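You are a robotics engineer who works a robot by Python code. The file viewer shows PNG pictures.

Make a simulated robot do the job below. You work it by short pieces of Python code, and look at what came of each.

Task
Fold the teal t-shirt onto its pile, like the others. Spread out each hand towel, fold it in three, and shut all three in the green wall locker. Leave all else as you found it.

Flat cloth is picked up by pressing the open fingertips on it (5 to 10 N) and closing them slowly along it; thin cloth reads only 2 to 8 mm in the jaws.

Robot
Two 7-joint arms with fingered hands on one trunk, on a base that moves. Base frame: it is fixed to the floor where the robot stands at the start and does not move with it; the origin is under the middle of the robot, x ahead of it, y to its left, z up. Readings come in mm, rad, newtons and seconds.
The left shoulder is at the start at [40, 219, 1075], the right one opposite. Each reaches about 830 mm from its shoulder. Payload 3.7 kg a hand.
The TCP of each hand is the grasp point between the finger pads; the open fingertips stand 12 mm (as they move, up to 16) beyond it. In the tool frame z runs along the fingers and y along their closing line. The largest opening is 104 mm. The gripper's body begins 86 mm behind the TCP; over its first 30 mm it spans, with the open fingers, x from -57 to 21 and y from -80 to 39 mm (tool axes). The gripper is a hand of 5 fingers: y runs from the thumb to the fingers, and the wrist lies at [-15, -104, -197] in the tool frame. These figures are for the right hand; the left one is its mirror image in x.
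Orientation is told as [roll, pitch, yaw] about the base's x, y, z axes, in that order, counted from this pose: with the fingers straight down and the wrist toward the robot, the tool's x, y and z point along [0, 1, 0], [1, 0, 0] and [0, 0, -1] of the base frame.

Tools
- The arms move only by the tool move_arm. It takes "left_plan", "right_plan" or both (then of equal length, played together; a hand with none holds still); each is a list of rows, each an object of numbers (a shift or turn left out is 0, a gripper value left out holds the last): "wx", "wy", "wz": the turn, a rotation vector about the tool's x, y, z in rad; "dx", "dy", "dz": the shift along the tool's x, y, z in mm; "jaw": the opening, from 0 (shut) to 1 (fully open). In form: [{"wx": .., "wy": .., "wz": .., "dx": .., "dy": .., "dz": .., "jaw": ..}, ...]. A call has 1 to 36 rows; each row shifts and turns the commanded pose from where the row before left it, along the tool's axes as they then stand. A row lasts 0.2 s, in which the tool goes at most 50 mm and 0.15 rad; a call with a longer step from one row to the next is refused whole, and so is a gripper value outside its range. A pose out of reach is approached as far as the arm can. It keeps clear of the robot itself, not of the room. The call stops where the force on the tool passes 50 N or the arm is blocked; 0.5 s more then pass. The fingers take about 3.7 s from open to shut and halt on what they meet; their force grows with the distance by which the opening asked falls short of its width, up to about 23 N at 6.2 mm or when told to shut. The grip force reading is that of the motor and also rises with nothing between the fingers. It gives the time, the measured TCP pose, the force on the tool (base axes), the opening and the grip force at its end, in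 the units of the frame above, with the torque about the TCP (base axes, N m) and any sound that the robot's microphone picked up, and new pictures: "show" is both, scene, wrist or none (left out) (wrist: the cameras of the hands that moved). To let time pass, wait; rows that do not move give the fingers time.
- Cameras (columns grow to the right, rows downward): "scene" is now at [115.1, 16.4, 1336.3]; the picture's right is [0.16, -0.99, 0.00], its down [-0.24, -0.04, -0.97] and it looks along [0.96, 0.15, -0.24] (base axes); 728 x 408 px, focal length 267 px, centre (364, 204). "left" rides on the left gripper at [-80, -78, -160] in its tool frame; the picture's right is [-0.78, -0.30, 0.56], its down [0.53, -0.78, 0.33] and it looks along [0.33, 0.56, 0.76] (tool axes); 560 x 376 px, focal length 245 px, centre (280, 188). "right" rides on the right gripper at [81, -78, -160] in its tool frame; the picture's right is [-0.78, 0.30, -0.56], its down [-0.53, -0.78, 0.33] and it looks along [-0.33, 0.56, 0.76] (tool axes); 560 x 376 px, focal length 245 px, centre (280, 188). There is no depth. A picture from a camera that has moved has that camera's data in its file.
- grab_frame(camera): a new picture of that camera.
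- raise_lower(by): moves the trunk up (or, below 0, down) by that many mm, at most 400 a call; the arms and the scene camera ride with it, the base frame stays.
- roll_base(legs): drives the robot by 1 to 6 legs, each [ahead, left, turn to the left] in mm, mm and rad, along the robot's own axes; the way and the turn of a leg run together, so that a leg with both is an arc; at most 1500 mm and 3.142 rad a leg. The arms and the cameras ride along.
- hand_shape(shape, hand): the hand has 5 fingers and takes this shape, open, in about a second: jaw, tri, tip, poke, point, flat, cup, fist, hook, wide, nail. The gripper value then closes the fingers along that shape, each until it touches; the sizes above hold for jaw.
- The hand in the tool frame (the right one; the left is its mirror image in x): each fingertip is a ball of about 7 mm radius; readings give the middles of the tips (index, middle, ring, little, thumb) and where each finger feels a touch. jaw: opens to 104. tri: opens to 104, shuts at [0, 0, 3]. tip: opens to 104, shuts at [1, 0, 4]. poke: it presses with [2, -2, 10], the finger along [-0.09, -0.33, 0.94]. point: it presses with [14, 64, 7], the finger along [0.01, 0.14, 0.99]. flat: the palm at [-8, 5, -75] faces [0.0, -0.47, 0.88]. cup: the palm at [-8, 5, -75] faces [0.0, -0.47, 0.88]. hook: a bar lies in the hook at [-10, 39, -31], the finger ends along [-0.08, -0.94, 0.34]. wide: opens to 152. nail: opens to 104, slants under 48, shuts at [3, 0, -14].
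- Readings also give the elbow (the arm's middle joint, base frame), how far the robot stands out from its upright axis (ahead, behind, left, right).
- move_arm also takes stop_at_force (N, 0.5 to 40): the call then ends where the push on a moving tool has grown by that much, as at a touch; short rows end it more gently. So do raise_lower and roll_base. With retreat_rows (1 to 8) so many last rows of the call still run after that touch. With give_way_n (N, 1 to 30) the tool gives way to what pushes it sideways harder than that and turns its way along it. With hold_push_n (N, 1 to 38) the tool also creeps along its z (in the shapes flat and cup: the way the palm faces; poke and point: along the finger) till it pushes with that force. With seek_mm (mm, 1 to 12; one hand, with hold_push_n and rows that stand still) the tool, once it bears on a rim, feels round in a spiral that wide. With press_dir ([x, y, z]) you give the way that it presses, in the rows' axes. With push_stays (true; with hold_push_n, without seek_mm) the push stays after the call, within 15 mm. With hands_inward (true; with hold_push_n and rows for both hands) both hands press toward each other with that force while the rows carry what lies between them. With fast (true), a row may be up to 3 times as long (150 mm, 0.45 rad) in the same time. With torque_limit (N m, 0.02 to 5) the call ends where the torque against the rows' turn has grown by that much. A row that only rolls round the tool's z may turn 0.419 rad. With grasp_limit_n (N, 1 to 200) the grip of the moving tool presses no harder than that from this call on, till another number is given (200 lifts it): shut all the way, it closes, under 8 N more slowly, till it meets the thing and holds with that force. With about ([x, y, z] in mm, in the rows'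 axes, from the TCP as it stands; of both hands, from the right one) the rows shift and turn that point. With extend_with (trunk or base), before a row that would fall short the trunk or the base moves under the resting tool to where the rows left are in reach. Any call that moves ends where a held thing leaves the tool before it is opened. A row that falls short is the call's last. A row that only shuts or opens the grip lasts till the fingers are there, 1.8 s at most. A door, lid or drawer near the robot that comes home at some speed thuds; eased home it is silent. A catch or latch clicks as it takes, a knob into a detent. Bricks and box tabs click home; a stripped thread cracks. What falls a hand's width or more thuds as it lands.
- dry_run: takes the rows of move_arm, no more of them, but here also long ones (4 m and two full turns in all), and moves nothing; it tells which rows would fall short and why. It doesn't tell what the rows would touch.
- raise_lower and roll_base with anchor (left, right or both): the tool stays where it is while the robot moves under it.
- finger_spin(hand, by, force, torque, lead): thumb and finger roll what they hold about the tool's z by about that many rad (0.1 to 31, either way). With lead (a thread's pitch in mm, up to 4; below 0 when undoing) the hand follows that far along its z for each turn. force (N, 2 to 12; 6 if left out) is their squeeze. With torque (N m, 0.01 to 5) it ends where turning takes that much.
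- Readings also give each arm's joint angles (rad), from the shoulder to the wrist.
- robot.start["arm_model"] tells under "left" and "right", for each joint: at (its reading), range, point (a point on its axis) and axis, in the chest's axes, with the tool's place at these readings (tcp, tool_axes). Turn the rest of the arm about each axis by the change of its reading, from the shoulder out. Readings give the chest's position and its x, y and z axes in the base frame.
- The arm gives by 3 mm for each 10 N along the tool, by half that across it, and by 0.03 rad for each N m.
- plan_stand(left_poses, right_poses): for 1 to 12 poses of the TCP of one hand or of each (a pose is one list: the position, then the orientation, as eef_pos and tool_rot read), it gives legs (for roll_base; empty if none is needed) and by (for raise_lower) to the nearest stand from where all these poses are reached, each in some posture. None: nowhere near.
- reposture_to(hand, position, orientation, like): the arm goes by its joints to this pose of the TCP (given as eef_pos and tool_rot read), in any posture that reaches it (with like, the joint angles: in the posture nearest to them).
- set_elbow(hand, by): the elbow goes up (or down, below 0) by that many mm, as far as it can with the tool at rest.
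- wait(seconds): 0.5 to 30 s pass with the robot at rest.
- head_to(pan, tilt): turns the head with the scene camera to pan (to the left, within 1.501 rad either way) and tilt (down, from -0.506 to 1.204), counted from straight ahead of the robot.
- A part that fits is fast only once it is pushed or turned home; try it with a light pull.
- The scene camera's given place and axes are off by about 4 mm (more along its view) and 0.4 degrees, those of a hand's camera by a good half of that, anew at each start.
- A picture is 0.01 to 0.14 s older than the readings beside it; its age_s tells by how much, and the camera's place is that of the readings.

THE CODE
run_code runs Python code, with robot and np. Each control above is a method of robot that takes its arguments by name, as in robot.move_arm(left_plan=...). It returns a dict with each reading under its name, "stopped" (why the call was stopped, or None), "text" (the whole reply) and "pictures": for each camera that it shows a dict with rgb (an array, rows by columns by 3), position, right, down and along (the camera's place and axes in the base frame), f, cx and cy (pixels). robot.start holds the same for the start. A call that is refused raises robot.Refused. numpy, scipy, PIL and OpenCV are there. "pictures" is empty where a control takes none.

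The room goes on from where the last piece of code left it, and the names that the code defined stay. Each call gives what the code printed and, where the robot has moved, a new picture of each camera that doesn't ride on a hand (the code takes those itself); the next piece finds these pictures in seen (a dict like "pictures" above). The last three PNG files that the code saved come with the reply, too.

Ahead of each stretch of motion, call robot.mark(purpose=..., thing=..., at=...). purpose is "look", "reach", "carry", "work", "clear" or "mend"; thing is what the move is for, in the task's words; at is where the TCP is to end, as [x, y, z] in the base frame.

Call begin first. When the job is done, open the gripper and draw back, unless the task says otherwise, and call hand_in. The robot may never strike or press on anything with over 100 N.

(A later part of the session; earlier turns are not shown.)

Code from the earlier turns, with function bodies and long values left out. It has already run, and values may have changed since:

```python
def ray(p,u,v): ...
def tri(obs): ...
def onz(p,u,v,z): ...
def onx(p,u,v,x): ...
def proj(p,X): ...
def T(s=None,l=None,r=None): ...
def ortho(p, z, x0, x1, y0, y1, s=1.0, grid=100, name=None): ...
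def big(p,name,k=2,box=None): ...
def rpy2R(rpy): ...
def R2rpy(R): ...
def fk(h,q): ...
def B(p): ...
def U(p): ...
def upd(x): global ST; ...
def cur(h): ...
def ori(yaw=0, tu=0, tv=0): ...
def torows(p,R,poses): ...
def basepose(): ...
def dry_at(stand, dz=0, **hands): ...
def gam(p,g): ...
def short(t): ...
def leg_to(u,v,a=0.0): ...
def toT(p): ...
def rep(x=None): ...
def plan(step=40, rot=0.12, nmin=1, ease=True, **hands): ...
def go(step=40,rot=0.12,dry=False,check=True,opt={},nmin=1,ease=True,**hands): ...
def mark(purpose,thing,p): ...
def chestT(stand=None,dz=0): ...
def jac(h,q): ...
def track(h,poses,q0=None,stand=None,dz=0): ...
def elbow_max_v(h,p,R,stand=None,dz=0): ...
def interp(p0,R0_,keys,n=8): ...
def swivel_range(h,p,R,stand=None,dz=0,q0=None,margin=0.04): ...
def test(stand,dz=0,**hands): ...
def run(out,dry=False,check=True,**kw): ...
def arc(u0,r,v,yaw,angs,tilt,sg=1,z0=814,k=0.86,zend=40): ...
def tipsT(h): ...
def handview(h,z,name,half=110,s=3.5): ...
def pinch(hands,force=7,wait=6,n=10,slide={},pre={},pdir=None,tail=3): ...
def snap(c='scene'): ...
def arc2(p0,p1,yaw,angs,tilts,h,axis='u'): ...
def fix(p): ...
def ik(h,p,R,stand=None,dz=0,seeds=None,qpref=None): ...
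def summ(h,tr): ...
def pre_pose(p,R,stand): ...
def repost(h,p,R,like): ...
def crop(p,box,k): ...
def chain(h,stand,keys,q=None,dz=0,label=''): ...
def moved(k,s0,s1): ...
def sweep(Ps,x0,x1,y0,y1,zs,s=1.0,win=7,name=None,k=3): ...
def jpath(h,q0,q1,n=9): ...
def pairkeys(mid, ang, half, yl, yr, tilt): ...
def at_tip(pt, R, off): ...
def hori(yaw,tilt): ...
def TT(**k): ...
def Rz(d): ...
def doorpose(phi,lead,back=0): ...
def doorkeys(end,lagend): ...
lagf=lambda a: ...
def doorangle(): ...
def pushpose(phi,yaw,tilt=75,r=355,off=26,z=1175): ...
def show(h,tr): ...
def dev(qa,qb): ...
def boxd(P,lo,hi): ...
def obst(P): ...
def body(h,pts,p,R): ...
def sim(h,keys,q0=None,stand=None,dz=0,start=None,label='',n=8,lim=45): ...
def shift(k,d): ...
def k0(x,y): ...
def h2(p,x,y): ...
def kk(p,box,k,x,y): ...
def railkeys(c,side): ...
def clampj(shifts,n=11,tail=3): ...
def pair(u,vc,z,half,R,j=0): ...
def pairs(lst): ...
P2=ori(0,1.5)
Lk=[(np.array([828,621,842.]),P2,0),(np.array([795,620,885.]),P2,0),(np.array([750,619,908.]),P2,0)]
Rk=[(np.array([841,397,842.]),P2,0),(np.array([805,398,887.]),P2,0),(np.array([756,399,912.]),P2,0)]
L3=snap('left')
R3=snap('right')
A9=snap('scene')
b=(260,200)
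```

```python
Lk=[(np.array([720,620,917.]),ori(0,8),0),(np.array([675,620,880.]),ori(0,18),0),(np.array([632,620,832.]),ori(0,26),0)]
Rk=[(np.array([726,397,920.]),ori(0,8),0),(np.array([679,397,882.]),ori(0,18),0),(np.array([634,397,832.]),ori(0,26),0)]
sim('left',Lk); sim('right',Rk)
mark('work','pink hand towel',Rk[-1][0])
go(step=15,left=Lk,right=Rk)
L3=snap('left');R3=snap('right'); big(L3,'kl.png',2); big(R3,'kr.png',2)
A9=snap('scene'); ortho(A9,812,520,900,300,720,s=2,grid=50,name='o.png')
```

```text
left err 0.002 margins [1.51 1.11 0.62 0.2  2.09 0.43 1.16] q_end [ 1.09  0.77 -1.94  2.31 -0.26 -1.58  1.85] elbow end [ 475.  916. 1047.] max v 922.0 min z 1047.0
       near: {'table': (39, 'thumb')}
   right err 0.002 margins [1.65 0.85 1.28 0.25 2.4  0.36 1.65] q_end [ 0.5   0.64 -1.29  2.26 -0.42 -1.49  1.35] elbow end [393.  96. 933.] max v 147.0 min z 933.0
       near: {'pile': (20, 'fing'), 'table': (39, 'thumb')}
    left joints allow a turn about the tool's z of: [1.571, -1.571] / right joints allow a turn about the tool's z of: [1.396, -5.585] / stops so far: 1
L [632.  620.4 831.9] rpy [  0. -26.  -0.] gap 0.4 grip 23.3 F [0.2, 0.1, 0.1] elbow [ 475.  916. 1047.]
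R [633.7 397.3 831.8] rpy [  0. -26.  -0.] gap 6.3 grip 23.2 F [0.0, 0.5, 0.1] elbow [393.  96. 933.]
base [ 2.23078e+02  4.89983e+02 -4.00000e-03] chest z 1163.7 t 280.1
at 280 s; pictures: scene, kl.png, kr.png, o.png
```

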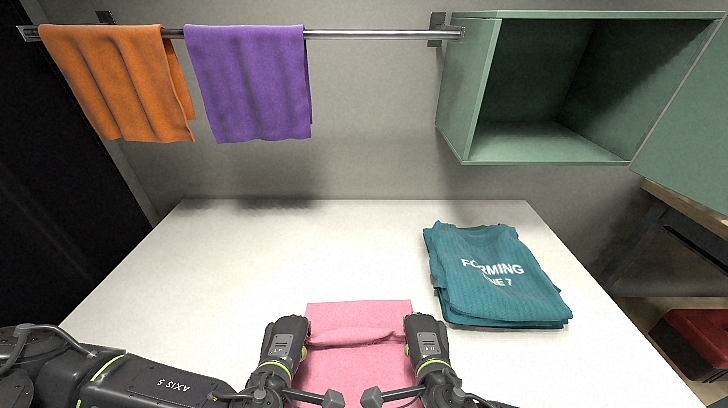

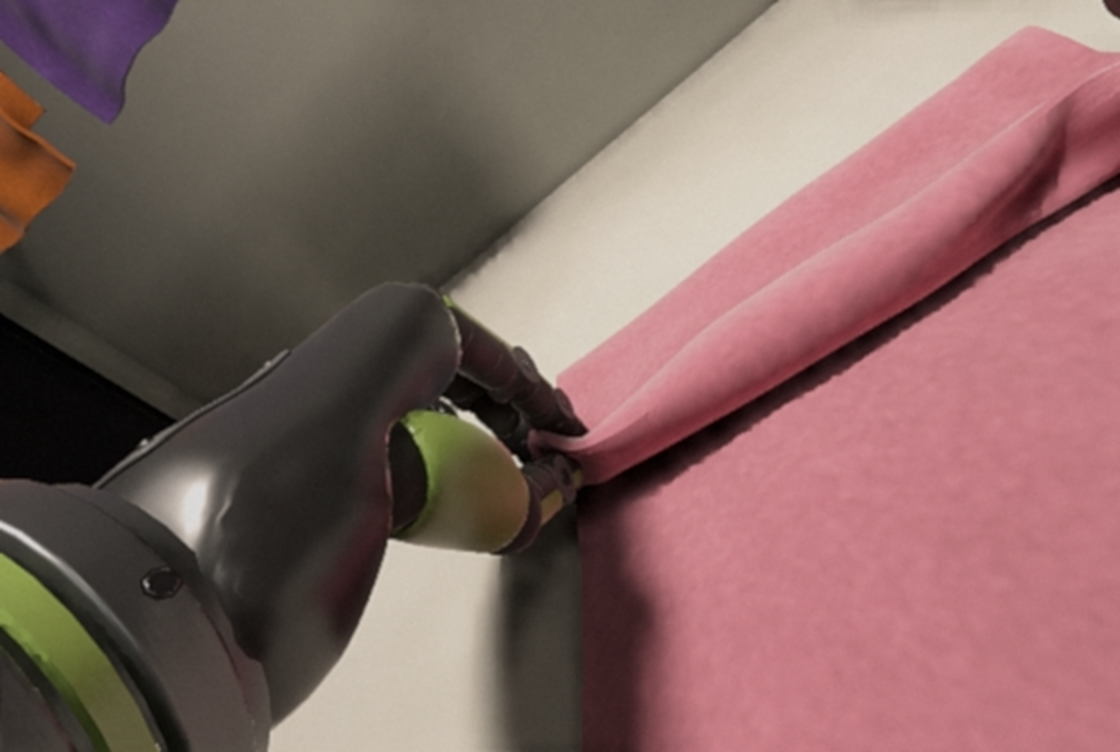

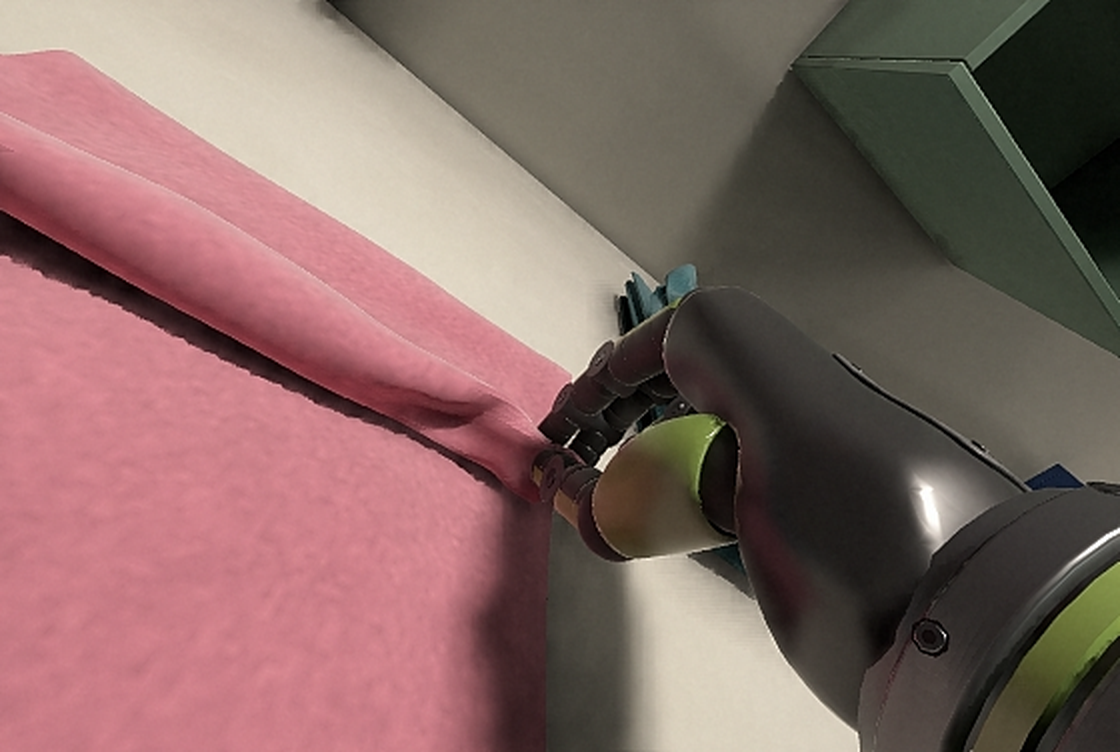

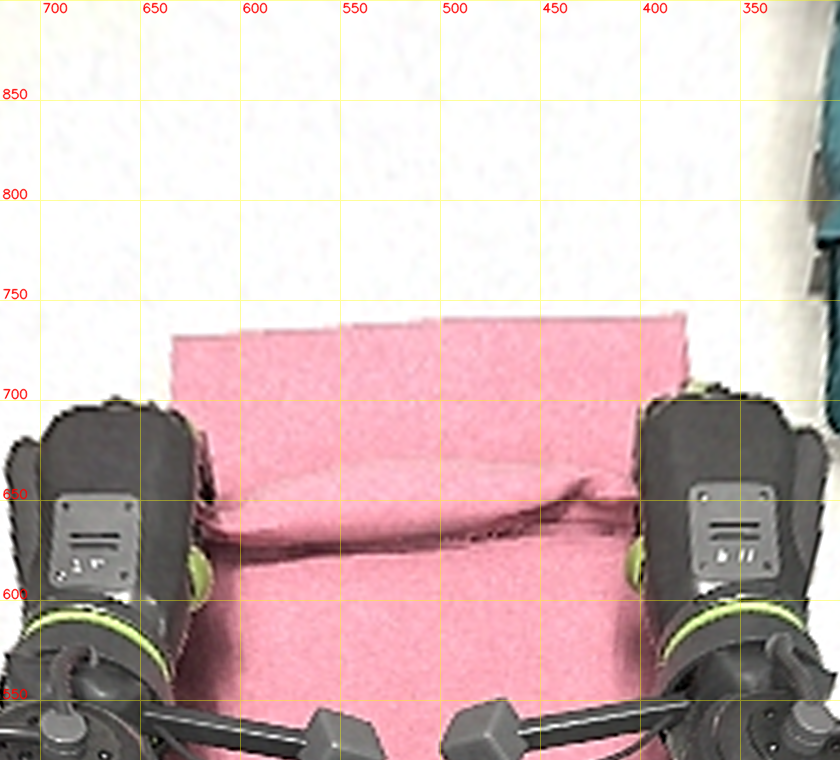

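```python
from PIL import Image, ImageEnhance
def enh(p,box,k,name,g=1.0):
    im=Image.fromarray(p['rgb']).crop(box); im=im.resize((im.width*k,im.height*k),Image.BICUBIC)
    a=np.asarray(im).astype(float)/255; a=a**g
    Image.fromarray((a*255).astype(np.uint8)).save(name)
enh(L3,(230,60,500,280),4,'kl.png',0.7); enh(R3,(90,90,340,290),4,'kr.png',0.7); enh(A9,(280,280,440,380),7,'a1.png',1.6)
```

```text
at 280 s; pictures: kl.png, kr.png, a1.png
```

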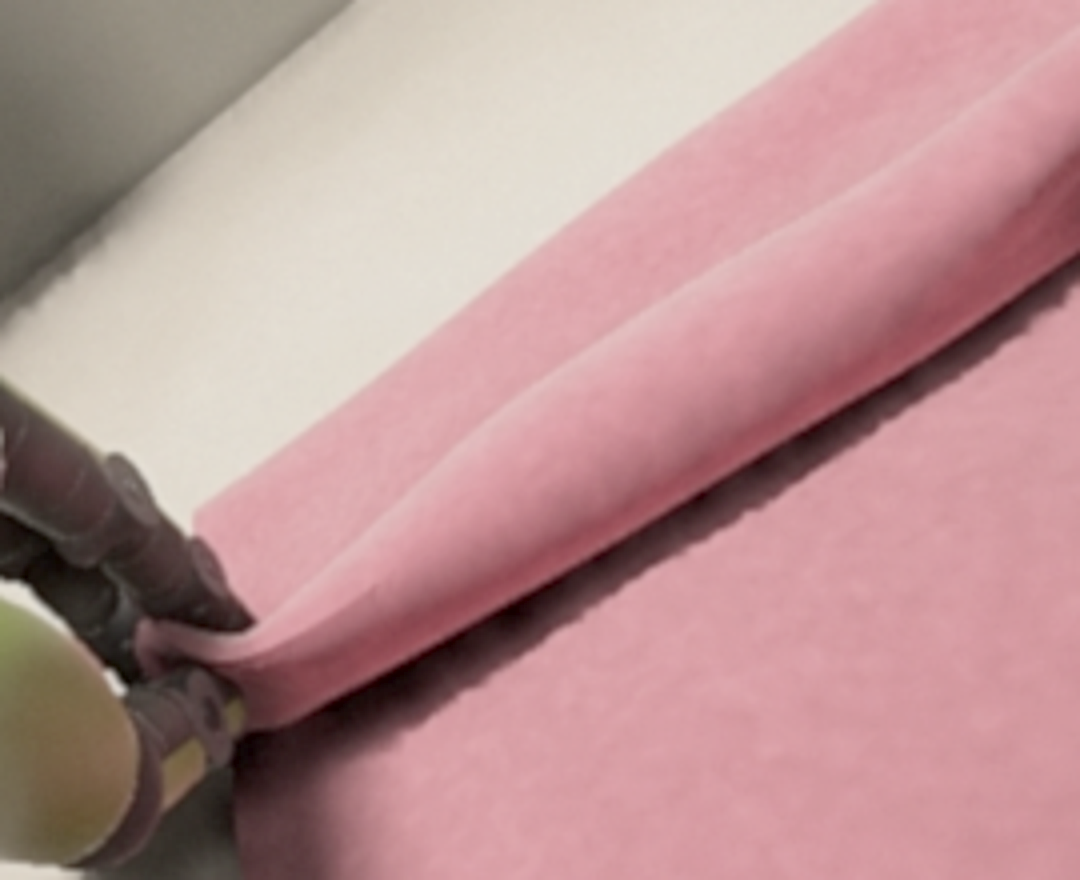

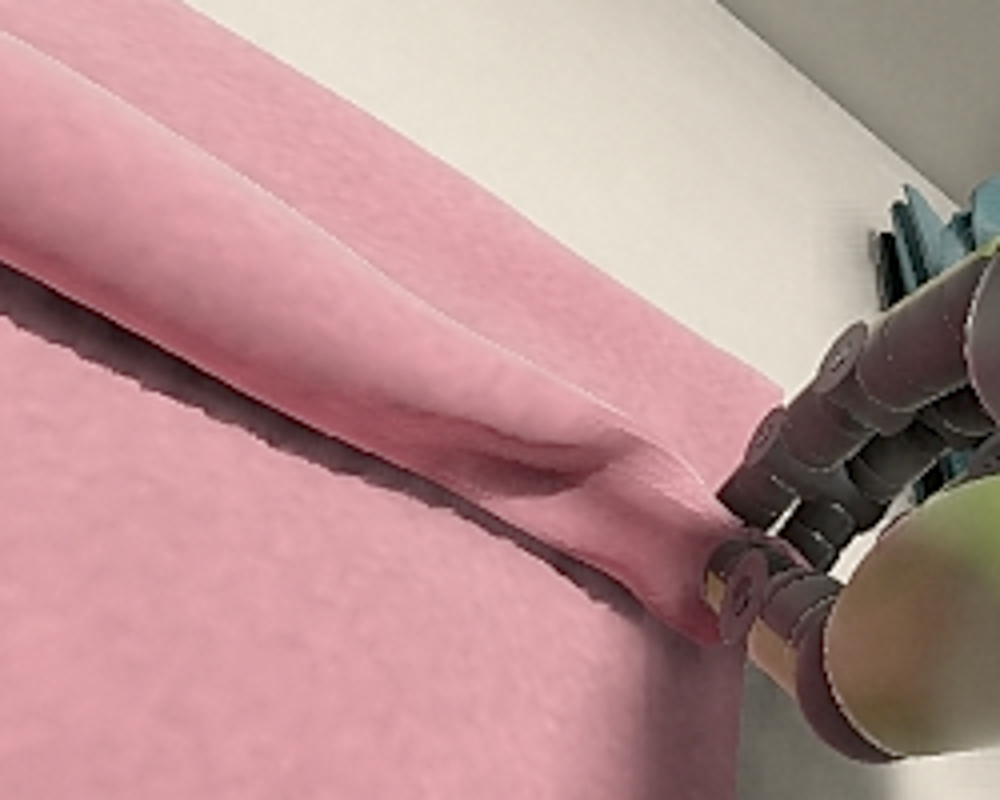

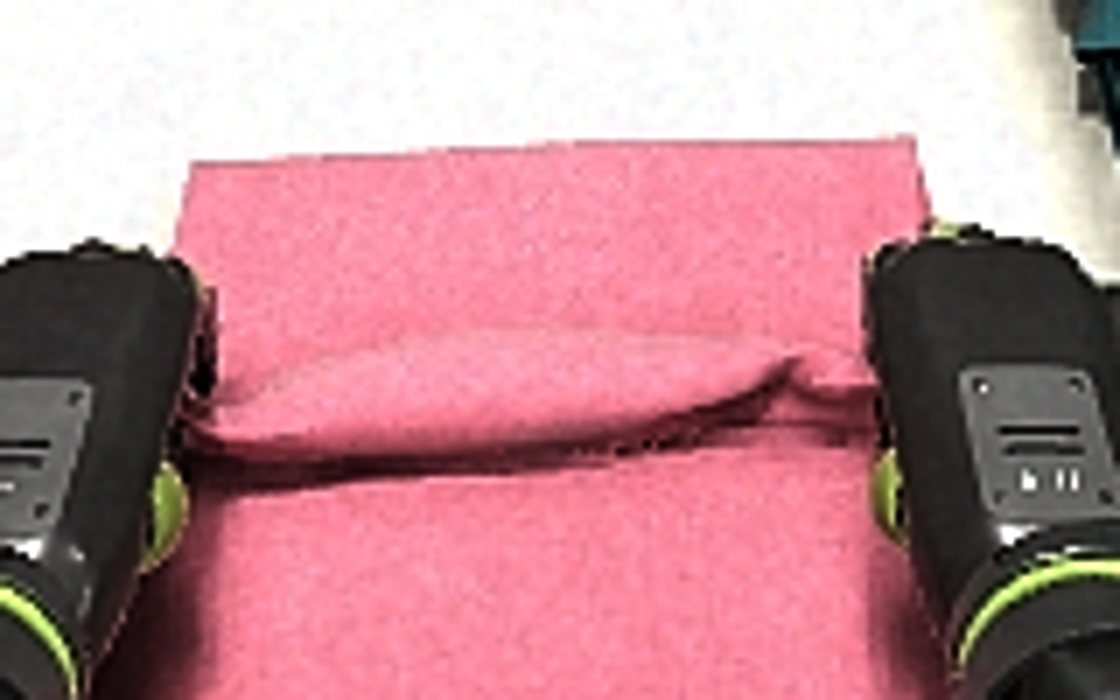

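```python
Lk=[(np.array([680,623,886.]),ori(0,32),0),(np.array([742,626,945.]),ori(0,40),0)]
Rk=[(np.array([684,394,888.]),ori(0,32),0),(np.array([748,391,950.]),ori(0,40),0)]
sim('left',Lk); sim('right',Rk)
mark('mend','pink hand towel',Rk[-1][0])
go(step=18,left=Lk,right=Rk)
L3=snap('left');R3=snap('right'); big(L3,'kl.png',2); big(R3,'kr.png',2)
A9=snap('scene'); enh(A9,(260,200,470,408),4,'a1.png',1.3)
```

```text
left err 0.0 margins [1.65 1.17 0.63 0.21 2.61 0.43 1.16] q_end [ 1.32  0.8  -1.81  2.21 -0.2  -1.44  1.77] elbow end [ 492.  922. 1102.] max v 922.0 min z 1051.0
       near: {}
   right err 0.0 margins [1.66 1.01 1.29 0.26 2.45 0.52 1.66] q_end [ 0.75  0.61 -1.14  2.15 -0.32 -1.38  1.26] elbow end [451. 104. 972.] max v 104.0 min z 935.0
       near: {'pile': (23, 'fing')}
    left joints allow a turn about the tool's z of: [1.571, -0.873] / right joints allow a turn about the tool's z of: [1.571, -5.411] / stops so far: 1
L [741.5 625.7 944.9] rpy [  0. -40.  -0.] gap 0.4 grip 23.0 F [0.2, -1.4, -0.4] elbow [ 490.  922. 1100.]
R [747.8 391.9 950.6] rpy [ -0. -40.  -0.] gap 6.1 grip 23.0 F [-0.4, 1.9, -0.5] elbow [453. 103. 972.]
base [ 2.23078e+02  4.89983e+02 -4.00000e-03] chest z 1163.6 t 282.8
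at 283 s; pictures: scene, kl.png, kr.png, a1.png
```

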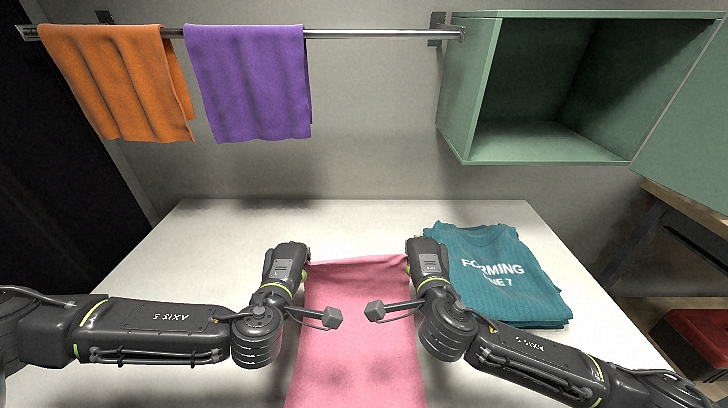

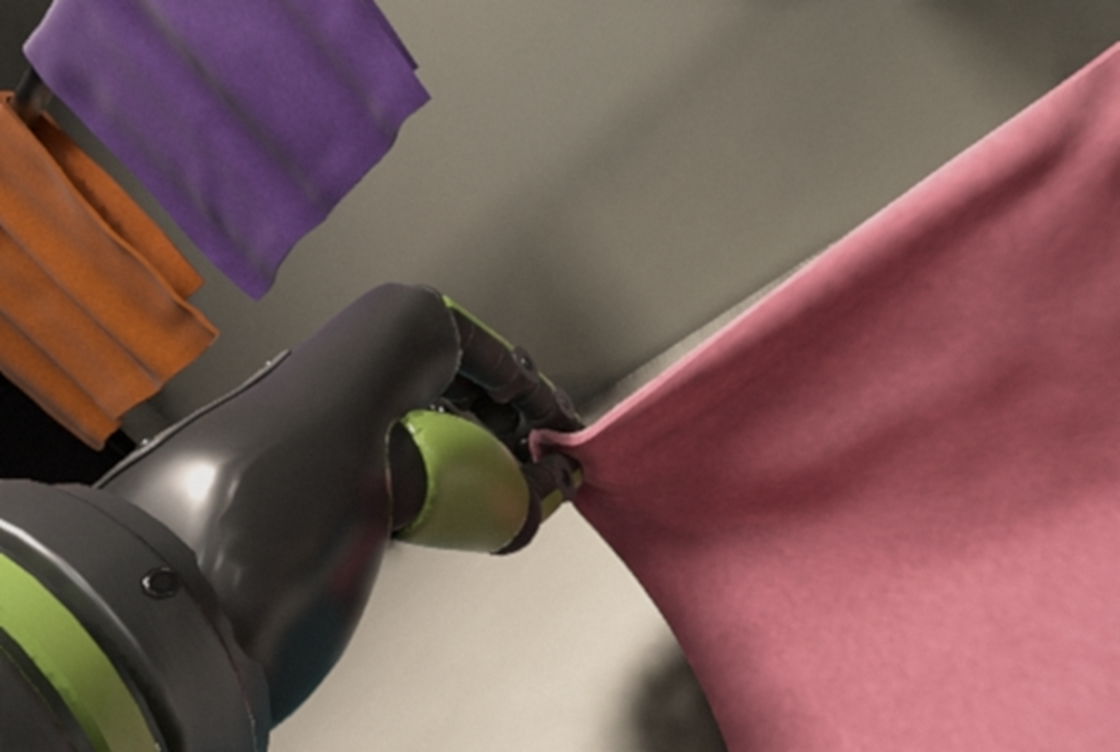

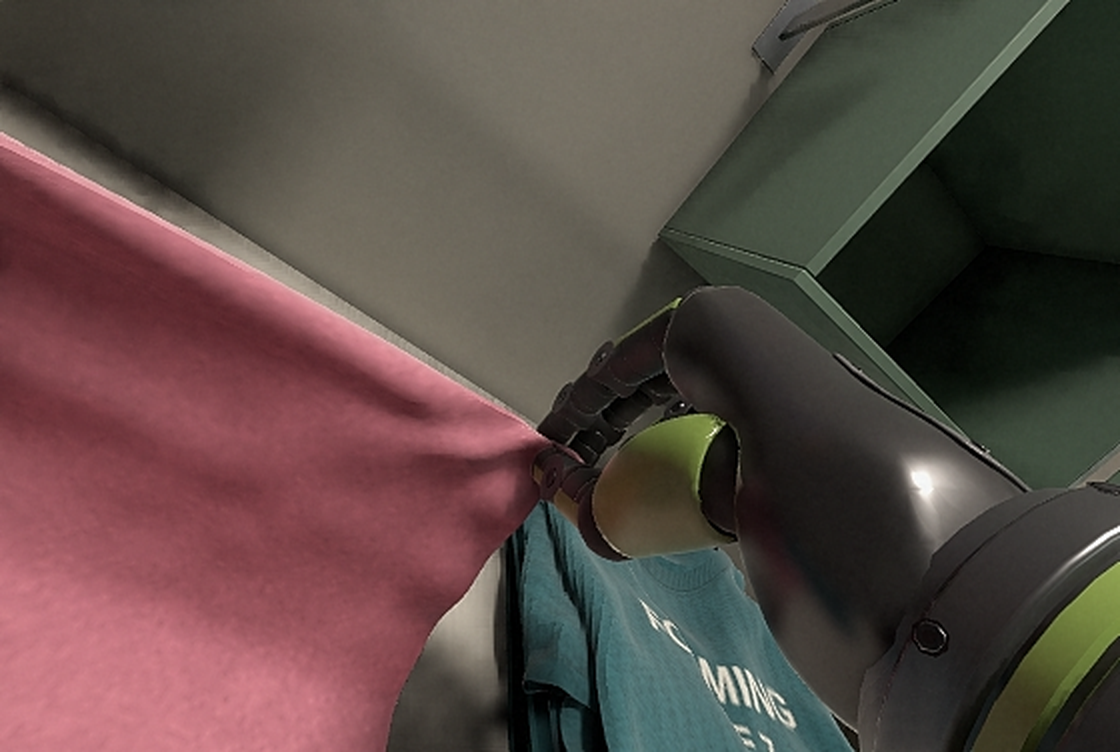

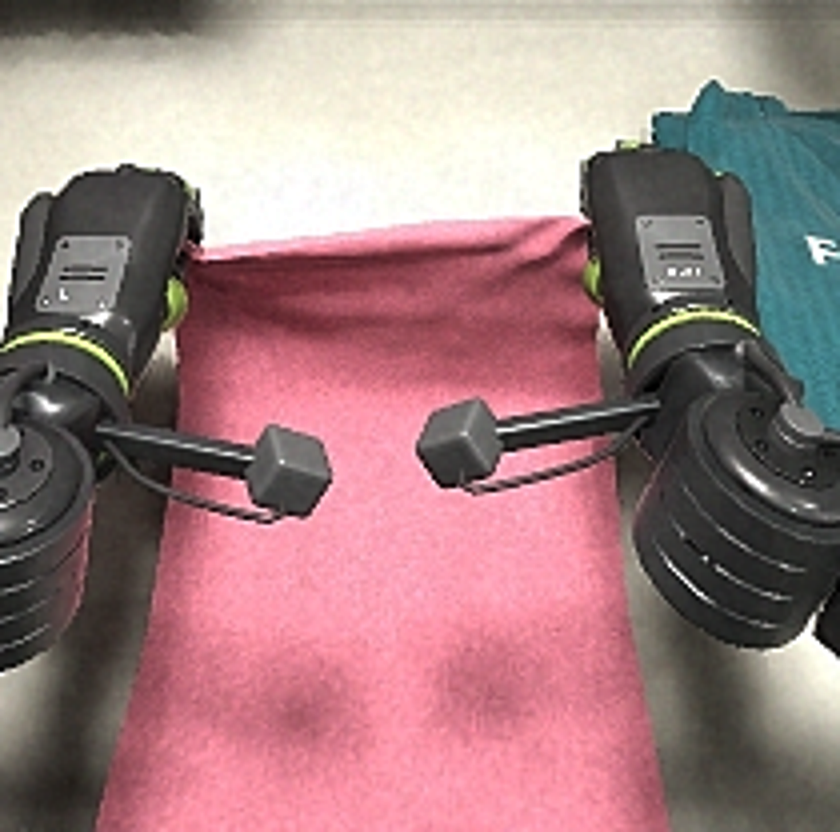

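```python
P40=ori(0,40)
Lk=[(np.array([752,625.5,922.]),P40,0),(np.array([715,625.5,893.]),P40,0),(np.array([675,625.5,857.]),P40,0),(np.array([640,625.5,828.]),P40,0)]
Rk=[(np.array([757,391.5,925.]),P40,0),(np.array([718,391.5,895.]),P40,0),(np.array([677,391.5,858.]),P40,0),(np.array([641,391.5,828.]),P40,0)]
sim('left',Lk); sim('right',Rk)
mark('work','pink hand towel',Rk[-1][0])
go(step=14,left=Lk,right=Rk)
L3=snap('left');R3=snap('right'); big(L3,'kl.png',2); big(R3,'kr.png',2)
A9=snap('scene'); ortho(A9,812,520,900,300,720,s=2,grid=50,name='o.png')
```

```text
left err 0.0 margins [1.66 1.15 0.54 0.3  2.23 0.36 1.07] q_end [ 0.99  0.75 -2.02  2.2  -0.63 -1.64  1.93] elbow end [ 464.  911. 1022.] max v 922.0 min z 1022.0
       near: {'table': (19, 'thumb')}
   right err 0.0 margins [1.56 1.01 1.21 0.35 2.06 0.62 1.49] q_end [ 0.41  0.67 -1.36  2.16 -0.81 -1.39  1.51] elbow end [369.  91. 925.] max v 105.0 min z 925.0
       near: {'pile': (18, 'fing'), 'table': (19, 'thumb')}
    left joints allow a turn about the tool's z of: [1.92, -1.92] / right joints allow a turn about the tool's z of: [1.745, -2.269] / stops so far: 1
L [640.2 624.7 827.8] rpy [ -0. -40.   0.] gap 0.4 grip 23.4 F [0.3, -1.2, -0.4] elbow [ 466.  909. 1022.]
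R [640.4 390.5 828.4] rpy [ -0. -40.   0.] gap 6.1 grip 22.8 F [-0.5, 2.2, 0.0] elbow [368.  90. 926.]
base [ 2.23078e+02  4.89983e+02 -4.00000e-03] chest z 1163.9 t 286.7
at 287 s; pictures: scene, kl.png, kr.png, o.png
```

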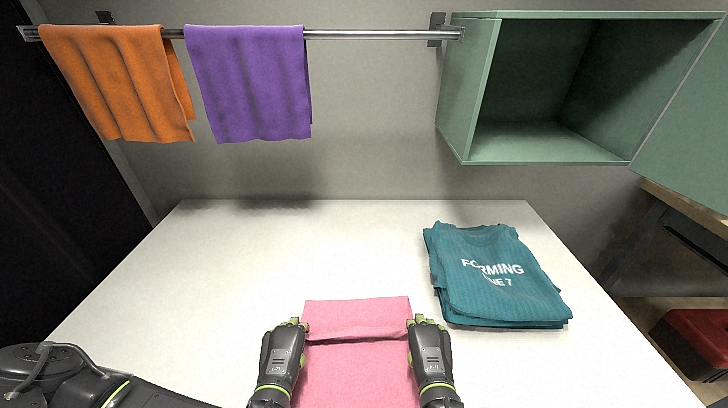

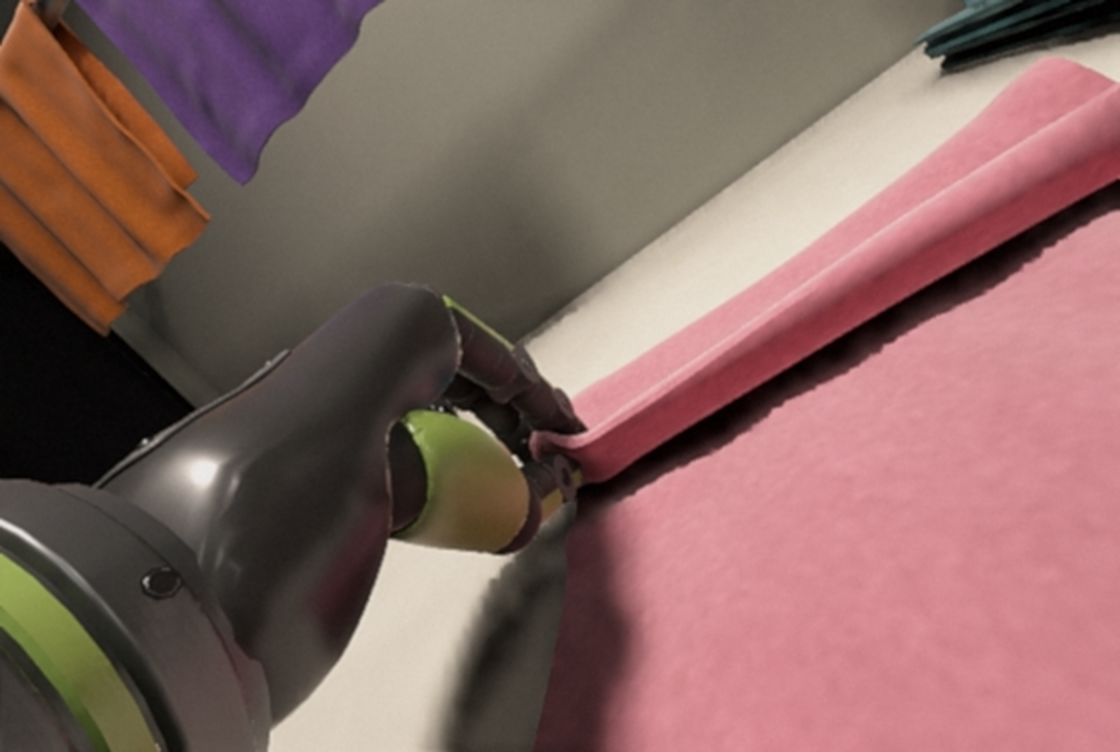

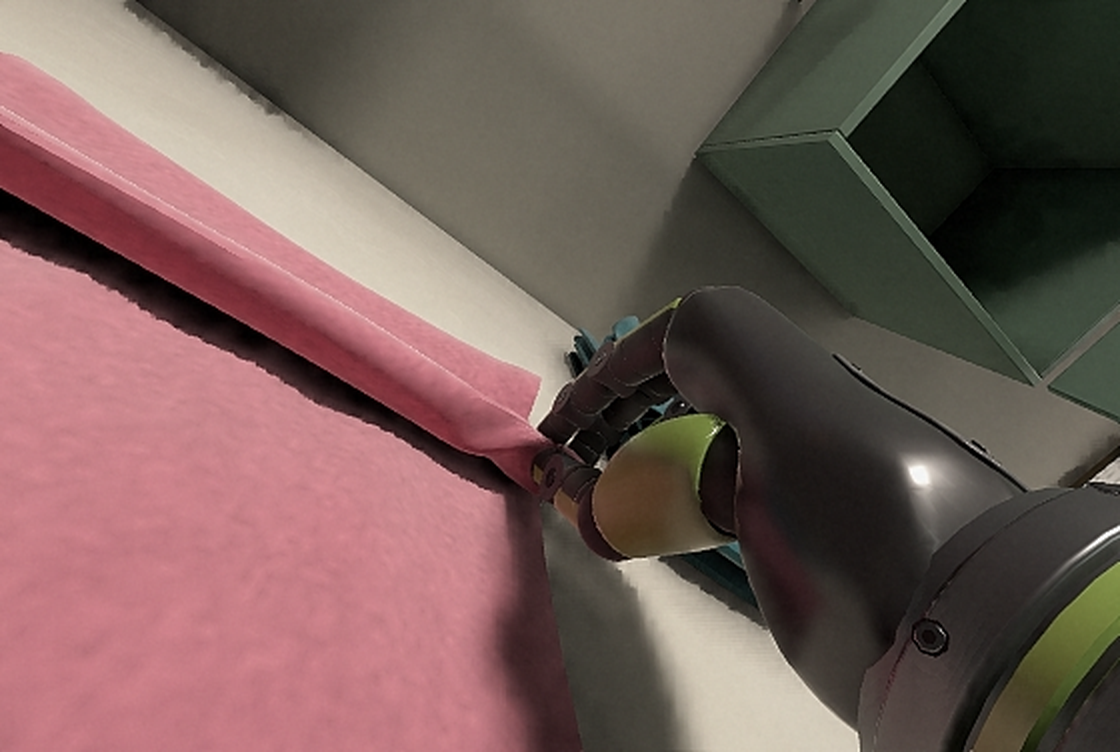

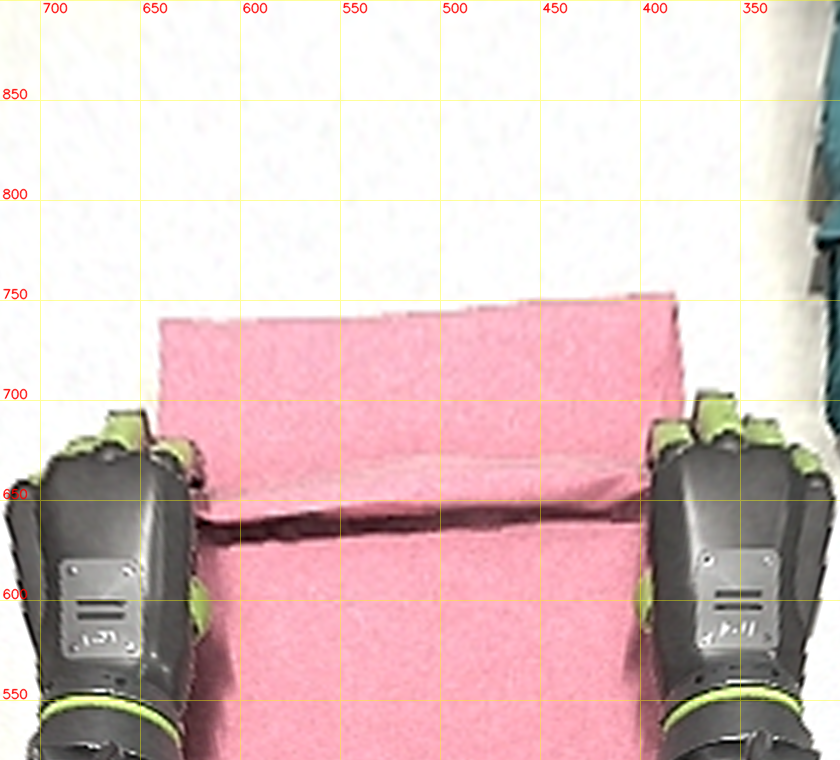

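```python
P45=ori(0,45)
Lk=[(np.array([621,624.5,826.]),P45,0)]
Rk=[(np.array([620,391.5,826.]),P45,0)]
mark('work','pink hand towel',Rk[-1][0])
go(step=8,left=Lk,right=Rk)
L3=snap('left');R3=snap('right'); big(L3,'kl.png',2); big(R3,'kr.png',2)
A9=snap('scene'); ortho(A9,812,520,900,300,720,s=2,grid=50,name='o.png')
```

```text
left joints allow a turn about the tool's z of: [5.236, -2.094] / right joints allow a turn about the tool's z of: [1.92, -5.236] / stops so far: 1
L [621.6 625.4 826. ] rpy [ -0. -45.   0.] gap 0.4 grip 22.7 F [0.2, -0.9, -0.3] elbow [ 453.  908. 1004.]
R [619.9 391.6 826.1] rpy [ -0. -45.   0.] gap 5.9 grip 22.9 F [-0.6, 1.6, -0.4] elbow [351.  89. 920.]
base [ 2.23078e+02  4.89983e+02 -4.00000e-03] chest z 1163.9 t 288.3
at 288 s; pictures: scene, kl.png, kr.png, o.png
```

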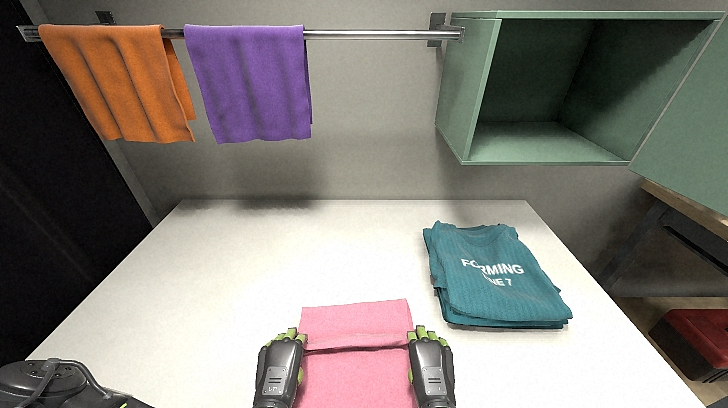

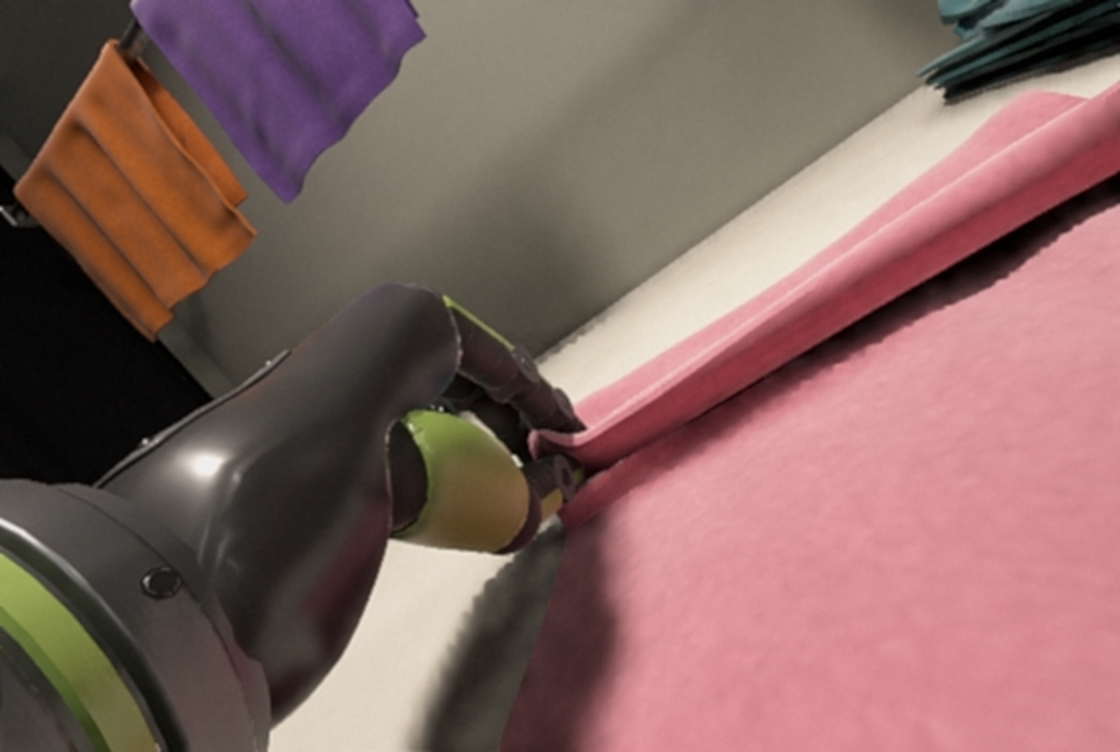

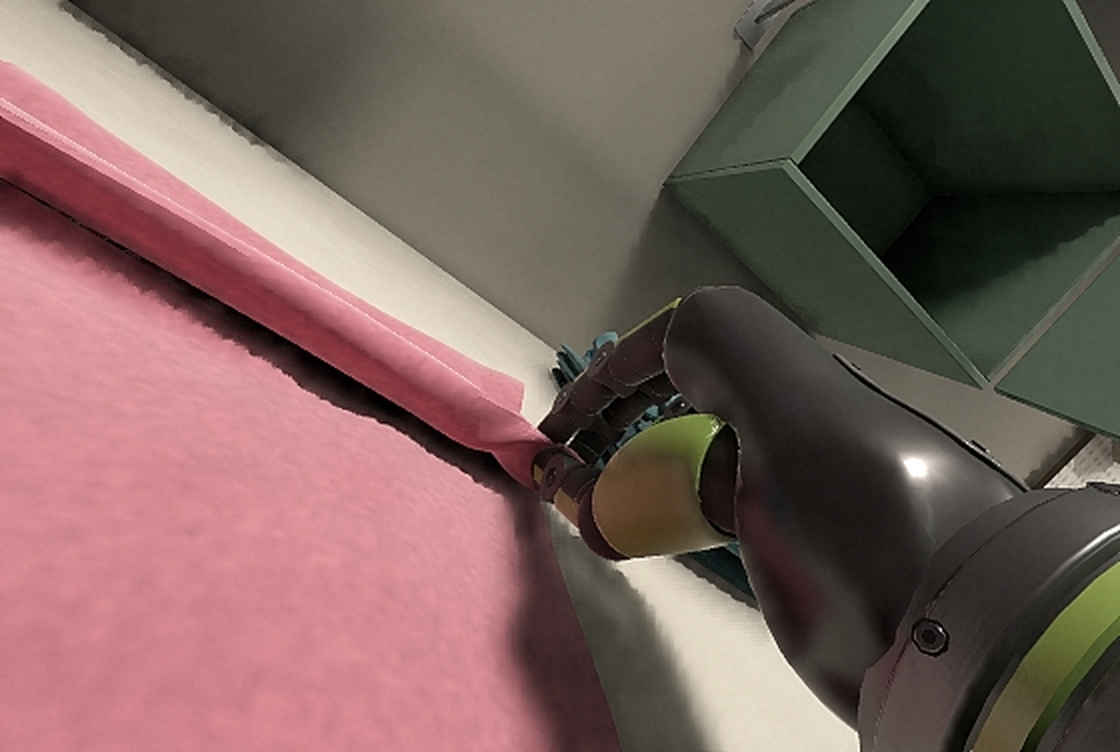

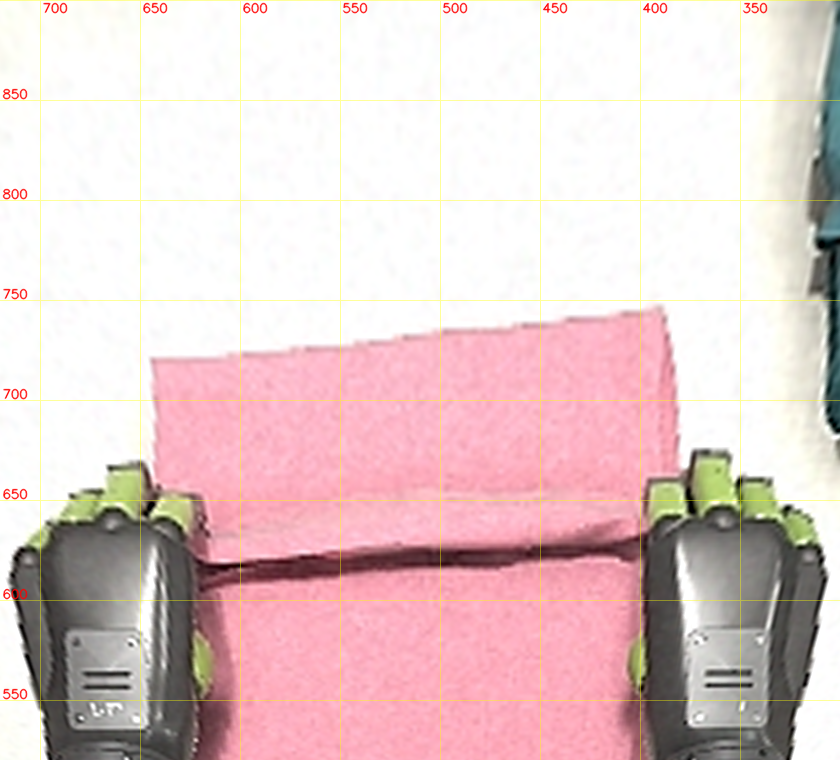

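```python
Lk=[(np.array([619,623,830.]),ori(0,40),0.18),(np.array([612,623,834.]),ori(0,30),0.37)]
Rk=[(np.array([618,393,830.]),ori(0,40),0.18),(np.array([611,393,834.]),ori(0,30),0.37)]
mark('clear','pink hand towel',Rk[-1][0])
go(step=6,nmin=8,ease=False,left=Lk,right=Rk)
L3=snap('left');R3=snap('right'); big(L3,'kl.png',2); big(R3,'kr.png',2)
A9=snap('scene'); ortho(A9,812,520,900,300,720,s=2,grid=50,name='o.png')
```

```text
left joints allow a turn about the tool's z of: [1.571, -1.571] / right joints allow a turn about the tool's z of: [1.396, -5.585] / stops so far: 1
L [611.4 623.  834.1] rpy [ -0. -30.   0.] gap 31.7 grip 0.1 F [0.1, 0.4, -0.1] elbow [ 457.  920. 1025.]
R [610.9 393.  833.7] rpy [  0. -30.  -0.] gap 37.4 grip 0.1 F [0.0, 0.2, -0.2] elbow [370.  90. 926.]
base [ 2.23078e+02  4.89983e+02 -4.00000e-03] chest z 1164.2 t 290.4
at 291 s; pictures: scene, kl.png, kr.png, o.png
```

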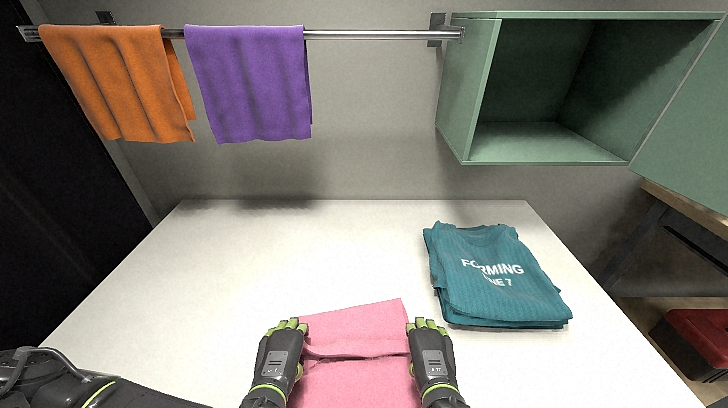

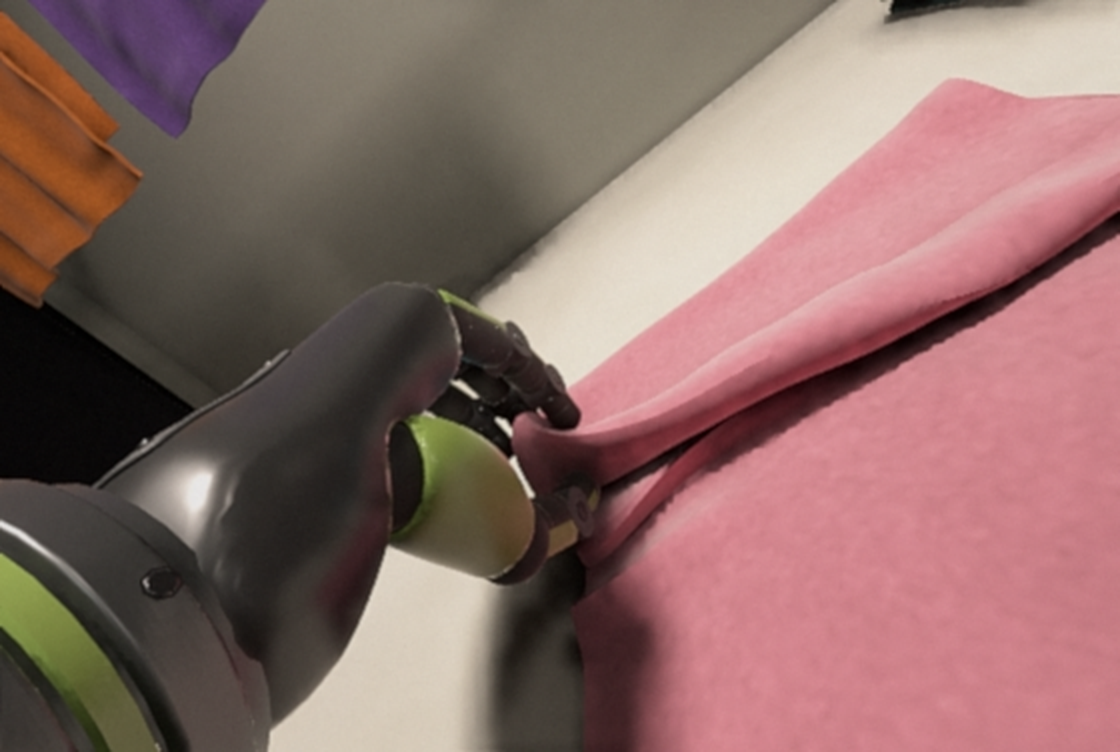

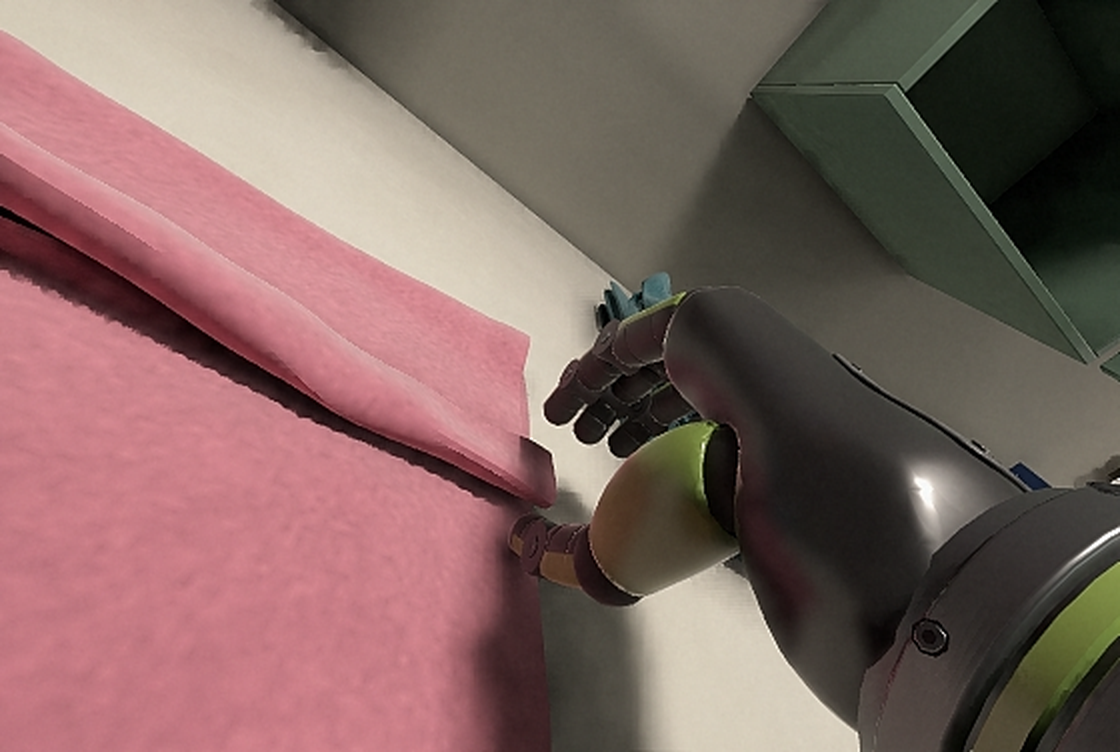

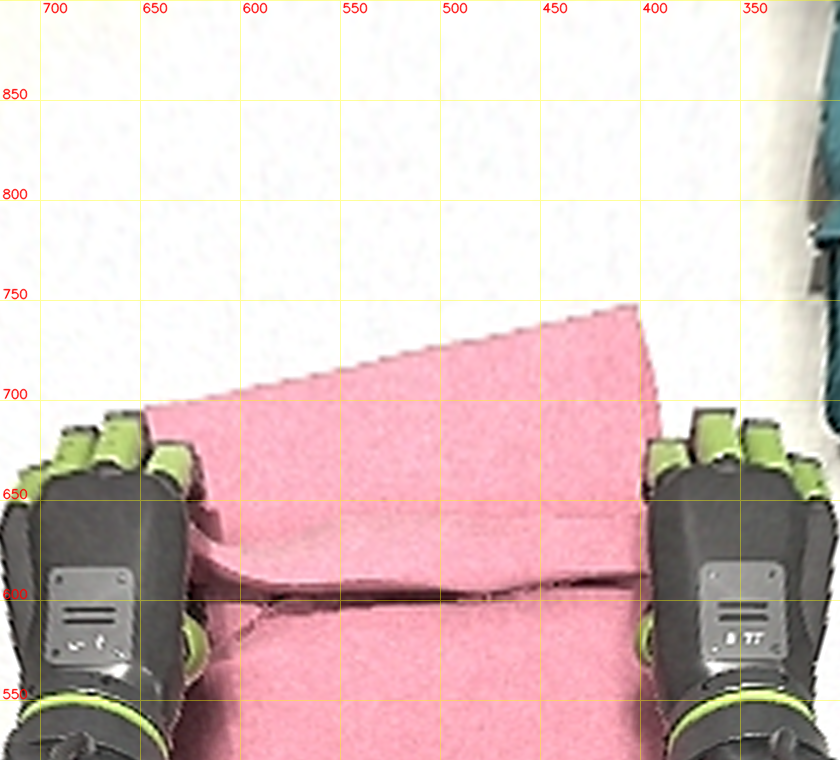

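```python
Lk=[(np.array([618,640,850.]),ori(0,24),0.48),(np.array([640,650,880.]),ori(0,12),0.55)]
Rk=[(np.array([616,390,850.]),ori(0,24),0.48),(np.array([640,392,880.]),ori(0,12),0.55)]
sim('left',Lk); sim('right',Rk)
mark('mend','pink hand towel',Rk[-1][0])
go(step=12,left=Lk,right=Rk)
L3=snap('left'); big(L3,'kl.png',2)
```

```text
left err 0.002 margins [1.71 1.2  0.64 0.1  2.45 0.37 1.18] q_end [ 1.26  0.93 -1.73  2.39  0.28 -1.43  1.63] elbow end [ 459.  952. 1100.] max v 952.0 min z 1030.0
       near: {'table': (40, 'thumb')}
   right err 0.002 margins [1.56 0.99 1.26 0.15 2.29 0.31 1.64] q_end [ 0.63  0.59 -1.05  2.32  0.07 -1.7   1.15] elbow end [431. 110. 949.] max v 110.0 min z 927.0
       near: {'pile': (29, 'fing'), 'table': (39, 'thumb')}
    left joints allow a turn about the tool's z of: [1.222, -1.222] / right joints allow a turn about the tool's z of: [0.349, -4.712] / stops so far: 1
L [640.  649.2 879.1] rpy [  0. -12.  -0.] gap 56.6 grip 0.1 F [0.0, 0.7, -0.3] elbow [ 459.  951. 1098.]
R [640.1 392.2 880.6] rpy [  0. -12.  -0.] gap 55.9 grip 0.2 F [-0.3, 0.4, -0.3] elbow [430. 111. 946.]
base [ 2.23078e+02  4.89983e+02 -4.00000e-03] chest z 1163.8 t 293.2
at 293 s; pictures: scene, kl.png
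```

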